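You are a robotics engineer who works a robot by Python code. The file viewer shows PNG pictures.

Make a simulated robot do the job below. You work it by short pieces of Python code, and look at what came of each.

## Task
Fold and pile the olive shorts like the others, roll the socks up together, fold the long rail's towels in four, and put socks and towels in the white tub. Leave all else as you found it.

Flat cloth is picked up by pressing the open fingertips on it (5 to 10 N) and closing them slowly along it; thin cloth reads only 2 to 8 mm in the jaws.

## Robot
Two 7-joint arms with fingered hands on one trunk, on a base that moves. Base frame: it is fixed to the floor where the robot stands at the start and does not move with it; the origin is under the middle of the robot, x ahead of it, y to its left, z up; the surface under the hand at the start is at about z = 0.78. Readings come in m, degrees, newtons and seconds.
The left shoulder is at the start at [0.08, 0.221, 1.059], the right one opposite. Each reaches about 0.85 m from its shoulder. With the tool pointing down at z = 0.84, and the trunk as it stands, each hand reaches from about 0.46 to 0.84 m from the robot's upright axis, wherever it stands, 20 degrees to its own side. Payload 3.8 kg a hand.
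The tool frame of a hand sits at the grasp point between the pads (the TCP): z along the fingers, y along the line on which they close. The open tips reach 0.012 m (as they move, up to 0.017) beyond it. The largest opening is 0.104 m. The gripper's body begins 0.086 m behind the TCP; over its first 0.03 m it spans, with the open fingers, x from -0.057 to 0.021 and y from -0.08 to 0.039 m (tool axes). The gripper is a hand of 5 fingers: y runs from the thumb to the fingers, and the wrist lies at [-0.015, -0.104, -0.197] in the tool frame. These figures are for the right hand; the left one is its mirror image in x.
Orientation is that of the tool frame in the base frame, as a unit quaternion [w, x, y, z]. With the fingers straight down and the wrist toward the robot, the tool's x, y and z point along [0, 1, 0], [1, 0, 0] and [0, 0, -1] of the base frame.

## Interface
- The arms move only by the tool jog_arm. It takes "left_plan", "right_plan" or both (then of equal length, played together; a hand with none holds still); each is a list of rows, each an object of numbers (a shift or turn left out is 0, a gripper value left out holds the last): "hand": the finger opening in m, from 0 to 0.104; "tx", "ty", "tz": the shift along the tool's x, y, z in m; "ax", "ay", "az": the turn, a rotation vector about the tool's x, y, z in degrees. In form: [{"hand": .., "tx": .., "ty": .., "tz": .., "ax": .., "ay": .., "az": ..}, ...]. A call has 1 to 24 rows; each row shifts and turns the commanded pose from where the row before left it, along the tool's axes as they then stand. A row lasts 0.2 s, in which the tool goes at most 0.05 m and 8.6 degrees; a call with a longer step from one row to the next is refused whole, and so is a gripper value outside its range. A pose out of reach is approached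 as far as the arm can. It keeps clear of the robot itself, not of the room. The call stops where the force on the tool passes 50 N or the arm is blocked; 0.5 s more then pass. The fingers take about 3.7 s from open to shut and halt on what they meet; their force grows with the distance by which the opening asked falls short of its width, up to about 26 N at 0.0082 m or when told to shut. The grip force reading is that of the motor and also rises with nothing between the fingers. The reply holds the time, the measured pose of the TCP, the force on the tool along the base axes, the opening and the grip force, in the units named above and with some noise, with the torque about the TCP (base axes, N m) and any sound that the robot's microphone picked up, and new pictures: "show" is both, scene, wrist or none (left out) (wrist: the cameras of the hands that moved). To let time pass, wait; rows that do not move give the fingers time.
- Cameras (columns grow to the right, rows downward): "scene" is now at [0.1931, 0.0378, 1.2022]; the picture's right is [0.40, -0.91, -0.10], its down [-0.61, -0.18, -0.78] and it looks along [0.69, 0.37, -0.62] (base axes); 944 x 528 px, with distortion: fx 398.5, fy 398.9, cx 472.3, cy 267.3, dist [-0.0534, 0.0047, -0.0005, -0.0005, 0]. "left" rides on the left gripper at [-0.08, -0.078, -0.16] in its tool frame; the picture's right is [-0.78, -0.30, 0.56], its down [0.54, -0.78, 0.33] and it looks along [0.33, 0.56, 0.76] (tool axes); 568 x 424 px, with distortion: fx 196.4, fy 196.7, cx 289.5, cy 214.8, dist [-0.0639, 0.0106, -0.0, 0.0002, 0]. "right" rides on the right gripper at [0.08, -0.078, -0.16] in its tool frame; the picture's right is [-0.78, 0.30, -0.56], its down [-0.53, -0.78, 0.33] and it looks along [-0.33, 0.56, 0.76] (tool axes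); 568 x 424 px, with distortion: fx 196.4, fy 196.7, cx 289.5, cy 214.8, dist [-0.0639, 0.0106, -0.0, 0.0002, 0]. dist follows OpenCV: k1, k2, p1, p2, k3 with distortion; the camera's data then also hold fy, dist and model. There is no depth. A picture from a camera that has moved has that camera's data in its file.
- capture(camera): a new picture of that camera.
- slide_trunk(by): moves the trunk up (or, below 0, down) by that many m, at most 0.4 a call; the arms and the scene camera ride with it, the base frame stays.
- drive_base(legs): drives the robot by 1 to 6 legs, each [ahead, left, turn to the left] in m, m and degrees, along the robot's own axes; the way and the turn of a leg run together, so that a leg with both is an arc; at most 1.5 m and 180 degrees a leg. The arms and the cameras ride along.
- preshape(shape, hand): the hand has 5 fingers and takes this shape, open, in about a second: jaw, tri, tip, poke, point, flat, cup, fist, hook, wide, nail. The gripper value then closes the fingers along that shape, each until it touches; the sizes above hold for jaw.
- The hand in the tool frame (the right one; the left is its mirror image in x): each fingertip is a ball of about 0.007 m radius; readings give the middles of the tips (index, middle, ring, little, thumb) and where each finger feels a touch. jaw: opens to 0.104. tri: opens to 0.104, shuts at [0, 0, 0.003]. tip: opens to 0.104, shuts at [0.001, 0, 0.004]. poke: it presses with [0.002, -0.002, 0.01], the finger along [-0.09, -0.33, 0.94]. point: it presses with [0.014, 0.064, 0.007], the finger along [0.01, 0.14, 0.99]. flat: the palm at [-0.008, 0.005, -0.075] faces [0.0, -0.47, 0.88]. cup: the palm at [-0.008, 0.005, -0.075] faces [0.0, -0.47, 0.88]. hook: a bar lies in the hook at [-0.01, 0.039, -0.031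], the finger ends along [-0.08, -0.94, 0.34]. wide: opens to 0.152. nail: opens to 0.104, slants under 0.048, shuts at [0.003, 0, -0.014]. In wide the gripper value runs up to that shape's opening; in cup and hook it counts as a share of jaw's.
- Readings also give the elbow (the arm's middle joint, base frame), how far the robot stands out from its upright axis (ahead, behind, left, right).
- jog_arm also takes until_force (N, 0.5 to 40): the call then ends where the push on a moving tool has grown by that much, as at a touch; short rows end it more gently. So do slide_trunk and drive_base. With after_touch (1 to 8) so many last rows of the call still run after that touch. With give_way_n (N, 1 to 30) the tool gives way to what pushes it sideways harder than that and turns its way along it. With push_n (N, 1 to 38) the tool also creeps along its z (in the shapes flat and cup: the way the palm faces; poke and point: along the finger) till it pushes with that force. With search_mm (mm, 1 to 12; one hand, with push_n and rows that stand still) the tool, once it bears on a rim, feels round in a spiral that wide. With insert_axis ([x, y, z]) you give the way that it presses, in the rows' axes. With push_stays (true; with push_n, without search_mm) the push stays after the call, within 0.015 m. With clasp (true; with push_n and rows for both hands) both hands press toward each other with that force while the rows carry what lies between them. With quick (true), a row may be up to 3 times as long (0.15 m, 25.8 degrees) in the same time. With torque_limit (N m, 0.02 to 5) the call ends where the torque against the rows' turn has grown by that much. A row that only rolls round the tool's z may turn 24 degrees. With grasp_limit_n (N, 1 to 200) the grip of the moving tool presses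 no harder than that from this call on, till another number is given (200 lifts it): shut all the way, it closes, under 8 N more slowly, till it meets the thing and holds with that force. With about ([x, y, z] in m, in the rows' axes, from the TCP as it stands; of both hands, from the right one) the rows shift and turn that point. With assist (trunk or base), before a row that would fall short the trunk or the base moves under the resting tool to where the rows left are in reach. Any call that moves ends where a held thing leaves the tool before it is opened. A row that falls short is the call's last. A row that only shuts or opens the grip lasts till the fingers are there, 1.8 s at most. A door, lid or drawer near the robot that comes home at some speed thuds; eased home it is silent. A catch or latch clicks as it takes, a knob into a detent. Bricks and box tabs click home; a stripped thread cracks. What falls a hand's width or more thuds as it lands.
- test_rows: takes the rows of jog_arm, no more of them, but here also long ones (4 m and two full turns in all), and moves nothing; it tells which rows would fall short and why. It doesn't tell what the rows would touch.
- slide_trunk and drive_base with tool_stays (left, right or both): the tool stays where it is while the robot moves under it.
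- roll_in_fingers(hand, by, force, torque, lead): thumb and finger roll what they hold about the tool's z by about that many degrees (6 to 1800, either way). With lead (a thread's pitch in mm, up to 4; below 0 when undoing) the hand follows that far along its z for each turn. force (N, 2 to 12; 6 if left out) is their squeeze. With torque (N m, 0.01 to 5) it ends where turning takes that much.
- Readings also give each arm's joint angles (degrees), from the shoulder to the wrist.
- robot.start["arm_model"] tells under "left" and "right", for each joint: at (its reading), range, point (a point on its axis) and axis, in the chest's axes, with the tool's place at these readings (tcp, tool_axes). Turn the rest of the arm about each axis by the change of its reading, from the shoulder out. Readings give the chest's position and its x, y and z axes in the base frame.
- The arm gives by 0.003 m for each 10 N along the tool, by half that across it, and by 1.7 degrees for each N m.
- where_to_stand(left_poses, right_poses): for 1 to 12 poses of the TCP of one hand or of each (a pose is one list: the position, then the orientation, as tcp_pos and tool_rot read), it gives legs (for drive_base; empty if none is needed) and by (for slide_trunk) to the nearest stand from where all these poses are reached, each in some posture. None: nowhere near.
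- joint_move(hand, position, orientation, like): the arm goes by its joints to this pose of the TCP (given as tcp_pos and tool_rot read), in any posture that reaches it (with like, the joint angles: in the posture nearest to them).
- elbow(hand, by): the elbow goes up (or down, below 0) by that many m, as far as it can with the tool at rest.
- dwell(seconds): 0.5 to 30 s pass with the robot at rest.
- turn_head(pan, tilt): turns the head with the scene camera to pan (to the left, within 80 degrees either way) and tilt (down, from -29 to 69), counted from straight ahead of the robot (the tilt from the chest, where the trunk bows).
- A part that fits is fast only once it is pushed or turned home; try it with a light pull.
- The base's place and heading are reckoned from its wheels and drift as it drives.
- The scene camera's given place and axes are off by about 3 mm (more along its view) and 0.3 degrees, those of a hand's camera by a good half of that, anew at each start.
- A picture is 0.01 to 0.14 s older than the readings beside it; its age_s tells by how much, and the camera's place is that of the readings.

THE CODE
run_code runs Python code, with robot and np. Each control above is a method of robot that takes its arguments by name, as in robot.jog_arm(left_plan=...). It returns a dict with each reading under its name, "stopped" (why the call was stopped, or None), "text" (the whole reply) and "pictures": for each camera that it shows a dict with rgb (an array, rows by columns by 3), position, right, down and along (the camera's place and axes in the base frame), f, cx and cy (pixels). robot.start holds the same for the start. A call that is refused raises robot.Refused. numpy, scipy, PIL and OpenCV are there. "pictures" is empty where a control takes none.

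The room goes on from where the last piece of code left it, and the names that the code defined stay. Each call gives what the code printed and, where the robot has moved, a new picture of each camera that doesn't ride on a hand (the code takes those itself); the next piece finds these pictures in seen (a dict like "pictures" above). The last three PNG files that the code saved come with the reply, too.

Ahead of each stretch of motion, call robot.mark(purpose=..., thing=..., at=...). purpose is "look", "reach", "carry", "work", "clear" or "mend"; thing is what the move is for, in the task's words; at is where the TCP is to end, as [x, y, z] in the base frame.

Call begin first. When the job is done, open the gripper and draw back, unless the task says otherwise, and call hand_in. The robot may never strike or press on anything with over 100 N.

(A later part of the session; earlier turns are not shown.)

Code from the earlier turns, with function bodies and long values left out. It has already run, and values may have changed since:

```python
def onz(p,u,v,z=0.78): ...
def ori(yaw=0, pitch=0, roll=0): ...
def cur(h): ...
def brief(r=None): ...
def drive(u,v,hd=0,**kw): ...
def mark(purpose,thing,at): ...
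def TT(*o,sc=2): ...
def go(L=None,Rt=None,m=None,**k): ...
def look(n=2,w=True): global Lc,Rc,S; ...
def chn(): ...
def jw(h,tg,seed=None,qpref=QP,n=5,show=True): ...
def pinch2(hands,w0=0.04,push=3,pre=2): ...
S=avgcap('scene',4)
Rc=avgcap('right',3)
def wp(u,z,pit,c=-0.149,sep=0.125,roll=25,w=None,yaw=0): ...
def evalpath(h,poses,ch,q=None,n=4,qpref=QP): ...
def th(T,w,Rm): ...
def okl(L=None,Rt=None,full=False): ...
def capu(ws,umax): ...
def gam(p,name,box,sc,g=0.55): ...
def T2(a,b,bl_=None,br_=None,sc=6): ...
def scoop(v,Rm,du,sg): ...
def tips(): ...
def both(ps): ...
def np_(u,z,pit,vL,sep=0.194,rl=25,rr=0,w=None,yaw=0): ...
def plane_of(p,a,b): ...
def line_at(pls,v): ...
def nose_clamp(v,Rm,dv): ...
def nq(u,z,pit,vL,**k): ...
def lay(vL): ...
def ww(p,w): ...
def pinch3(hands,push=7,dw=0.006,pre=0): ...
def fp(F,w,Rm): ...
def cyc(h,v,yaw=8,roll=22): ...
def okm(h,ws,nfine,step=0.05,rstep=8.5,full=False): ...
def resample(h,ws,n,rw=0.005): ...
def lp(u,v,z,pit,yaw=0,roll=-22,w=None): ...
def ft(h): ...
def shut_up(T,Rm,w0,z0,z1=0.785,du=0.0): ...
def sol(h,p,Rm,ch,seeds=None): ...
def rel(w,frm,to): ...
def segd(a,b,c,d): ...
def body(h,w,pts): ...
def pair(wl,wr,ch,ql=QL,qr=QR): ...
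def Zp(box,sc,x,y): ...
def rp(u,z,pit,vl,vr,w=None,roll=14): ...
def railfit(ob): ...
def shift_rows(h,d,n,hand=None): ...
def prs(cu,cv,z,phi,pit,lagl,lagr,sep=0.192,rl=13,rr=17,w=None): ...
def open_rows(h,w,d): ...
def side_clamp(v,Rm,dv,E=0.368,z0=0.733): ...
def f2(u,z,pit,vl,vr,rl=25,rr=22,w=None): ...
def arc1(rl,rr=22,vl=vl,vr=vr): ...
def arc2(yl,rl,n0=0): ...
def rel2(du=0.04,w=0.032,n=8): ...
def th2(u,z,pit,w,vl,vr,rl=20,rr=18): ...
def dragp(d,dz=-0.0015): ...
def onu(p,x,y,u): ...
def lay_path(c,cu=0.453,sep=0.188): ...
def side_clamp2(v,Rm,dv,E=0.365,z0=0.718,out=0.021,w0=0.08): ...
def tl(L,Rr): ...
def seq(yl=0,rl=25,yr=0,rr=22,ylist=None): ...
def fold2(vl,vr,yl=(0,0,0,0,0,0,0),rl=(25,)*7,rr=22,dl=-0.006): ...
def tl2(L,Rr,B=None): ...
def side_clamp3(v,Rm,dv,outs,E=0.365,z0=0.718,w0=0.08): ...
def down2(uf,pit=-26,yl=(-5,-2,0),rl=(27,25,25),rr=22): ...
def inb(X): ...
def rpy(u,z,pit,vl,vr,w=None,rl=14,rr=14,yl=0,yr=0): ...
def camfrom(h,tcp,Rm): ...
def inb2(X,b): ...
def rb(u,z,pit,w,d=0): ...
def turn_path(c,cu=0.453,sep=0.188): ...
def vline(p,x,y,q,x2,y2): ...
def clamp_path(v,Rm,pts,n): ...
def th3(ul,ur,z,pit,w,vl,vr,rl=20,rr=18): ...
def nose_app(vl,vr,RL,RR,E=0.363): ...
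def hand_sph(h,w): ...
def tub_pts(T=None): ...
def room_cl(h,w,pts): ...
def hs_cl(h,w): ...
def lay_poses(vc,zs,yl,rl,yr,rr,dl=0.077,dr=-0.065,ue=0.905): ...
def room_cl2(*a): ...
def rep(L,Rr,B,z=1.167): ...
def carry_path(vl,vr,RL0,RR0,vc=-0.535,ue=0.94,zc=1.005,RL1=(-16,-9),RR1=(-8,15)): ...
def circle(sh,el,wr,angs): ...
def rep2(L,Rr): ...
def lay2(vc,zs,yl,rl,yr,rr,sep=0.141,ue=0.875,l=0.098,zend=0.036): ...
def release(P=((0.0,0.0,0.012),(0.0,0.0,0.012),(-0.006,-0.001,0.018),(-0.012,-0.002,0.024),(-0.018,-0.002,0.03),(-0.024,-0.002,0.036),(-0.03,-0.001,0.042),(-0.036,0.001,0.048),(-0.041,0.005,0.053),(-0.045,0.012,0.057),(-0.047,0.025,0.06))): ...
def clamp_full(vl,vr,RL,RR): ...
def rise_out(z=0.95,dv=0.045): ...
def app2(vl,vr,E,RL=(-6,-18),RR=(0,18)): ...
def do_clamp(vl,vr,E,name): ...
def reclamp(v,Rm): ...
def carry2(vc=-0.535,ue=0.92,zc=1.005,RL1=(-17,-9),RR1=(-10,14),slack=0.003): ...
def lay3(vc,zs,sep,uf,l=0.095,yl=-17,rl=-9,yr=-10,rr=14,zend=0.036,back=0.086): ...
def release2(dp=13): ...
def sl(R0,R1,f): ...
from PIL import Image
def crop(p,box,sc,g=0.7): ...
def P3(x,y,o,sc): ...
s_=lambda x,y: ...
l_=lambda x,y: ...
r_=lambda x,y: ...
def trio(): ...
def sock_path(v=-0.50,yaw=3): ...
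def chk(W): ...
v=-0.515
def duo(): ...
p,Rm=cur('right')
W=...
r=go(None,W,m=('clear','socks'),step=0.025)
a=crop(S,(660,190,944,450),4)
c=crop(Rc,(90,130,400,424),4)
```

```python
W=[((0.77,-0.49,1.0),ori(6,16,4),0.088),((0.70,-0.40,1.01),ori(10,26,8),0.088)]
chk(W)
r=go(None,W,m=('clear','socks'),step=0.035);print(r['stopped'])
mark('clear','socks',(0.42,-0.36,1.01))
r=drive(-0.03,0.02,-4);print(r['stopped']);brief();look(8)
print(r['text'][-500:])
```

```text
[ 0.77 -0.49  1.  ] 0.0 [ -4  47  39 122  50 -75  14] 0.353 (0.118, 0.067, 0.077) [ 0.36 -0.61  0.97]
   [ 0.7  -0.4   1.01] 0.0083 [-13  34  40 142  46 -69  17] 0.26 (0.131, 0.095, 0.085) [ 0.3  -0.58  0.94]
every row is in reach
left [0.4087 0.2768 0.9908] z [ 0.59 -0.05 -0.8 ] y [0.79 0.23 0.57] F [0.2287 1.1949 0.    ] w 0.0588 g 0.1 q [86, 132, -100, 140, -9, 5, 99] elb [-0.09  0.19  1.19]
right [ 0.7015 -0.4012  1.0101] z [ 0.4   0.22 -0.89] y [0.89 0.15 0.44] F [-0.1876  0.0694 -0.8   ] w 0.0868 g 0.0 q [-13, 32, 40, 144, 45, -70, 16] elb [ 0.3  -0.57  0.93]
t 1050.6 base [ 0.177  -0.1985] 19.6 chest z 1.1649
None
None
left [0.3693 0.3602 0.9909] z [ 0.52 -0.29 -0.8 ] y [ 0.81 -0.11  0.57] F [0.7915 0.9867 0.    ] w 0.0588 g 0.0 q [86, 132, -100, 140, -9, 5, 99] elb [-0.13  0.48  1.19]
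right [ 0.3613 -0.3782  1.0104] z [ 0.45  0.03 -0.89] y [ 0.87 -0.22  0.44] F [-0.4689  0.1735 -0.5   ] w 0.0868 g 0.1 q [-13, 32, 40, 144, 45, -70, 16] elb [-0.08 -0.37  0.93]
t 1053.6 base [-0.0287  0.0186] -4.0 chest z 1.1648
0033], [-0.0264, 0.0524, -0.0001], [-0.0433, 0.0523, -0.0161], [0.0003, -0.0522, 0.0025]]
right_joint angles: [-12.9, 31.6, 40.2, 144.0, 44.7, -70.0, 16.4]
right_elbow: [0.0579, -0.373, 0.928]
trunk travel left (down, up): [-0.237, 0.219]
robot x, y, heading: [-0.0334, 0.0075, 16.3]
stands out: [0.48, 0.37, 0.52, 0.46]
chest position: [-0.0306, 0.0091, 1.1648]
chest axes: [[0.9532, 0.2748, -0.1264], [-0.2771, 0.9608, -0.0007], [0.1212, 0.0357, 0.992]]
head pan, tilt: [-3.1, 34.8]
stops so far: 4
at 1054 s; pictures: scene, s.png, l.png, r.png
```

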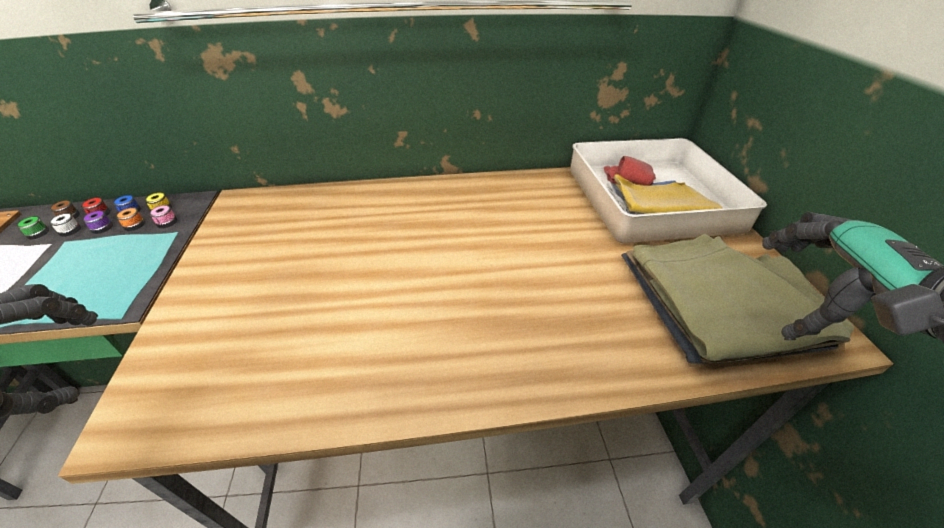

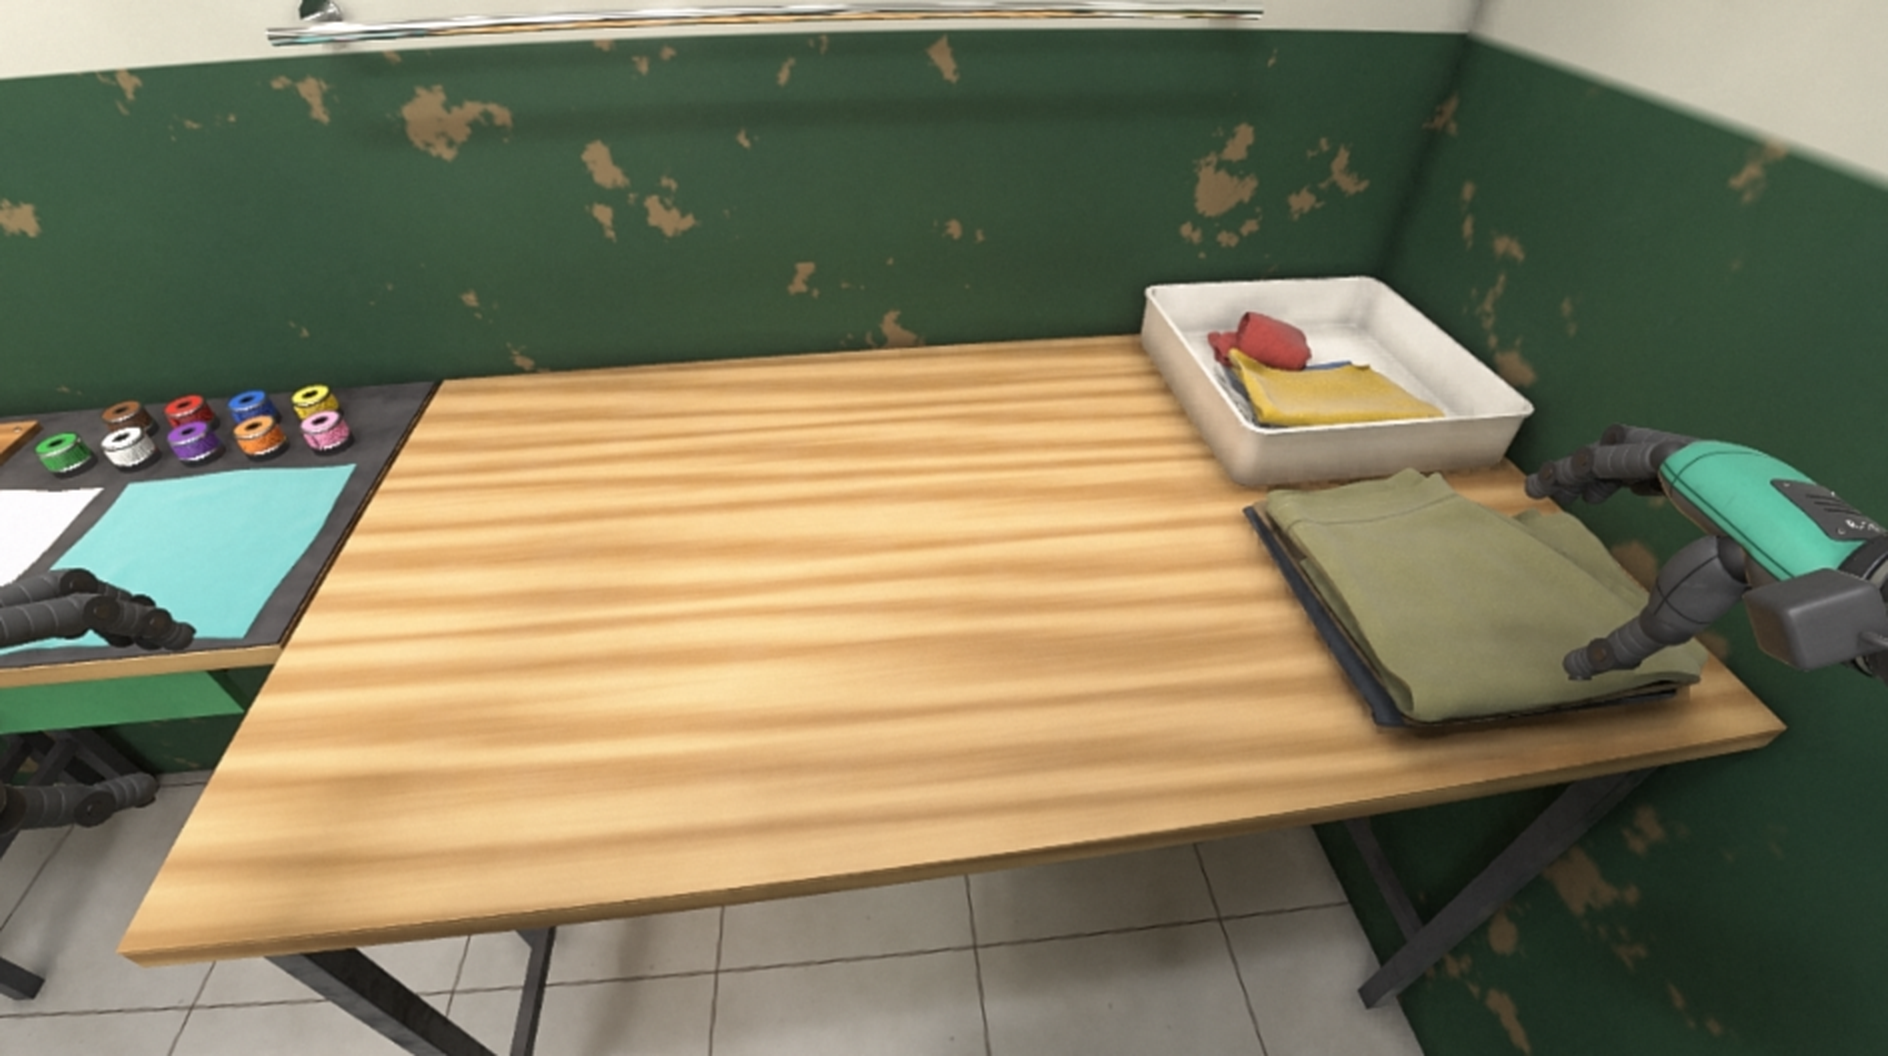

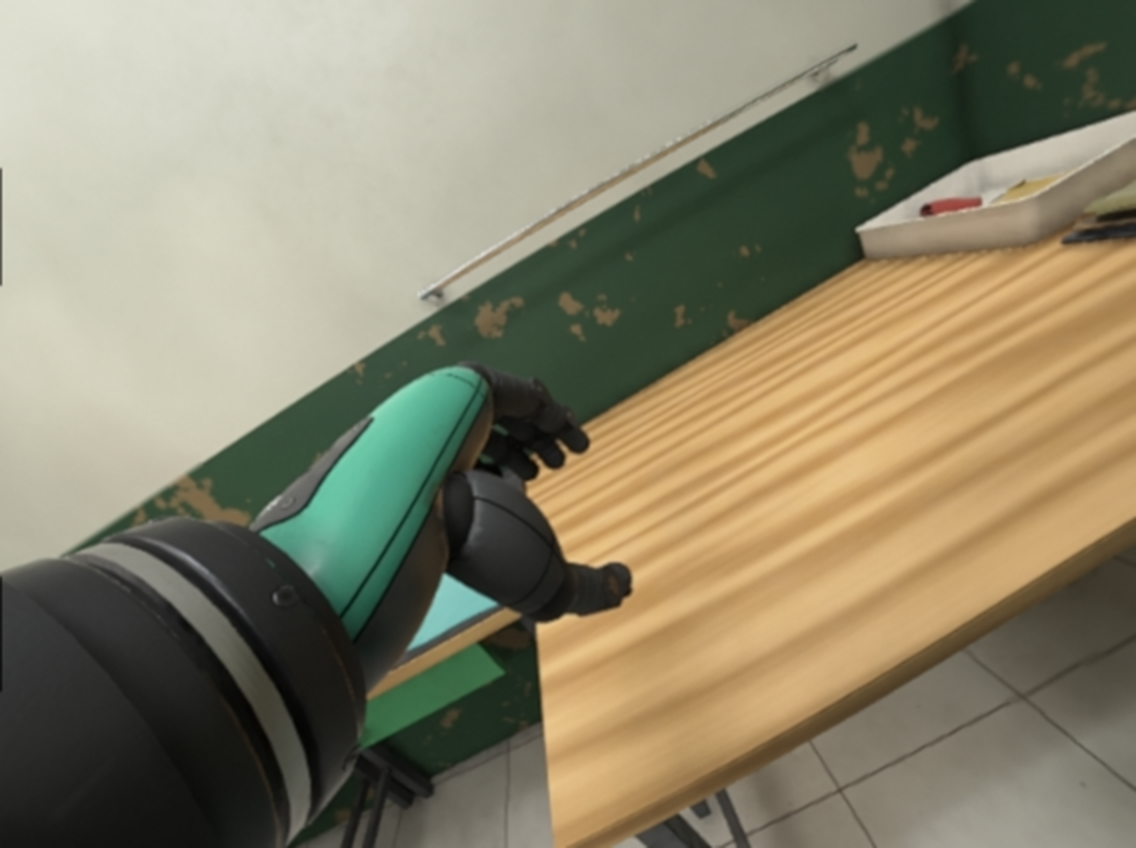

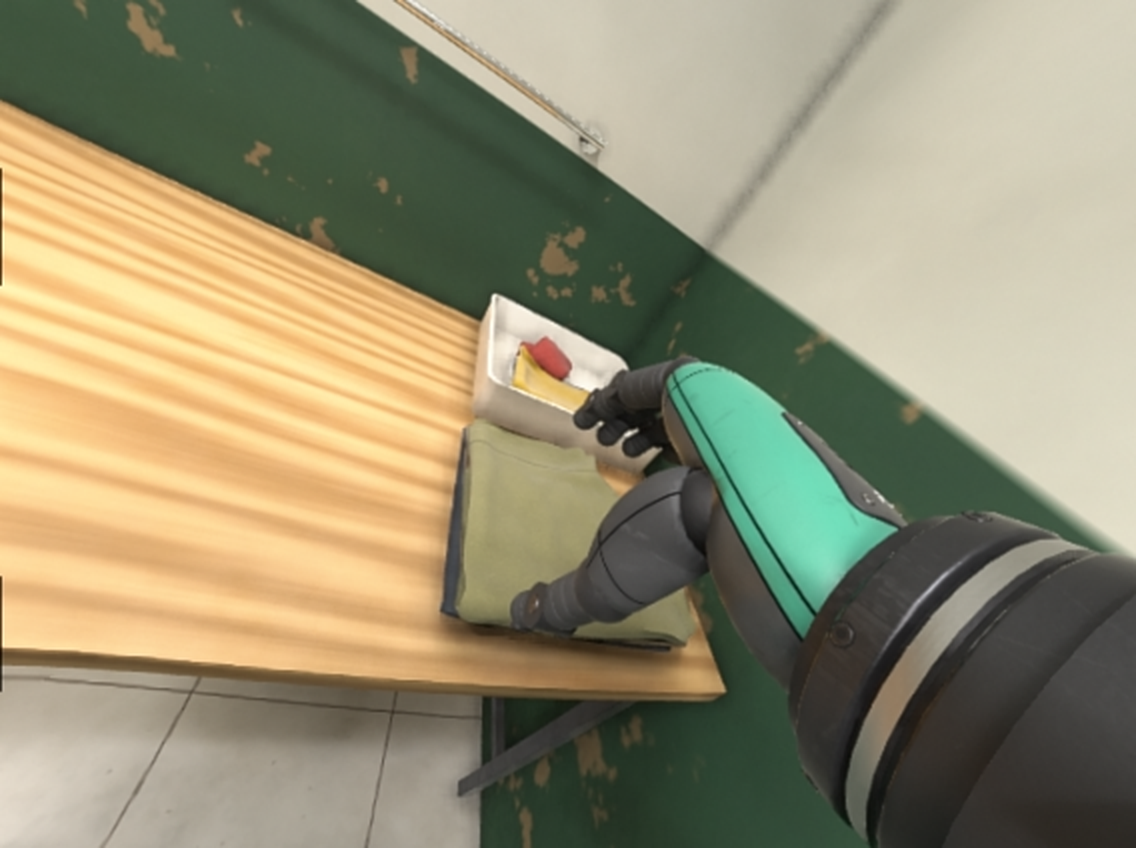

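```python
P0=robot.start['pictures'];print(list(P0))
Image.fromarray(np.asarray(P0['scene']['rgb']).astype('uint8')).resize((1888,1056),Image.BICUBIC).save('start.png')
for n,px in [('near left',(1250,430)),('near right',(1533,409)),('far left',(1146,288)),('far right',(1375,278))]: print(n,onz(S,px[0]/2,px[1]/2,0.857))
TT((S,1245,313),(Rc,546,337))
```

```text
['scene', 'right', 'left']
near left [ 0.714 -0.38   0.857]
near right [ 0.7192 -0.7037  0.857 ]
far left [ 1.0348 -0.378   0.857 ]
far right [ 1.0392 -0.7024  0.857 ]
   [ 1.0172 -0.5146  0.8261] [[0.3, -0.5], [-0.3, 0.2]]
at 1054 s; pictures: start.png
```

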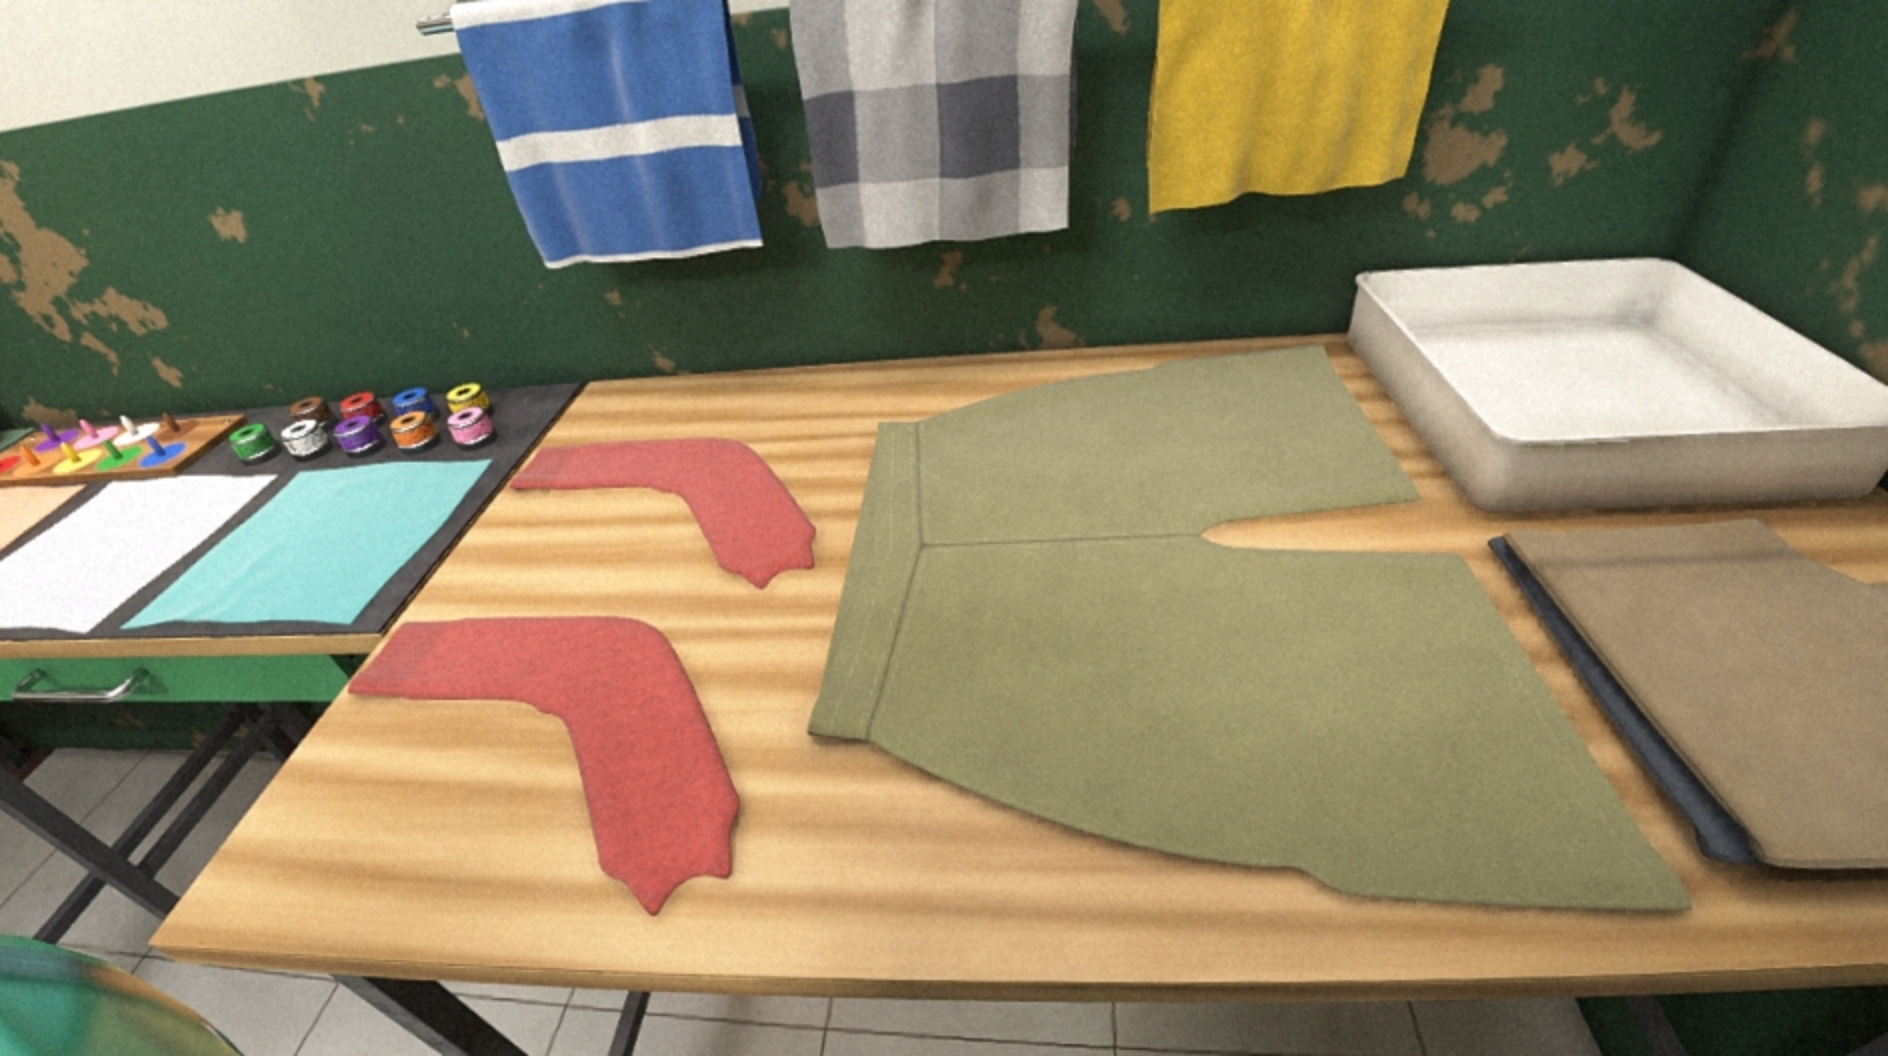

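Request:
hand_in()

```text
Handed in.
```

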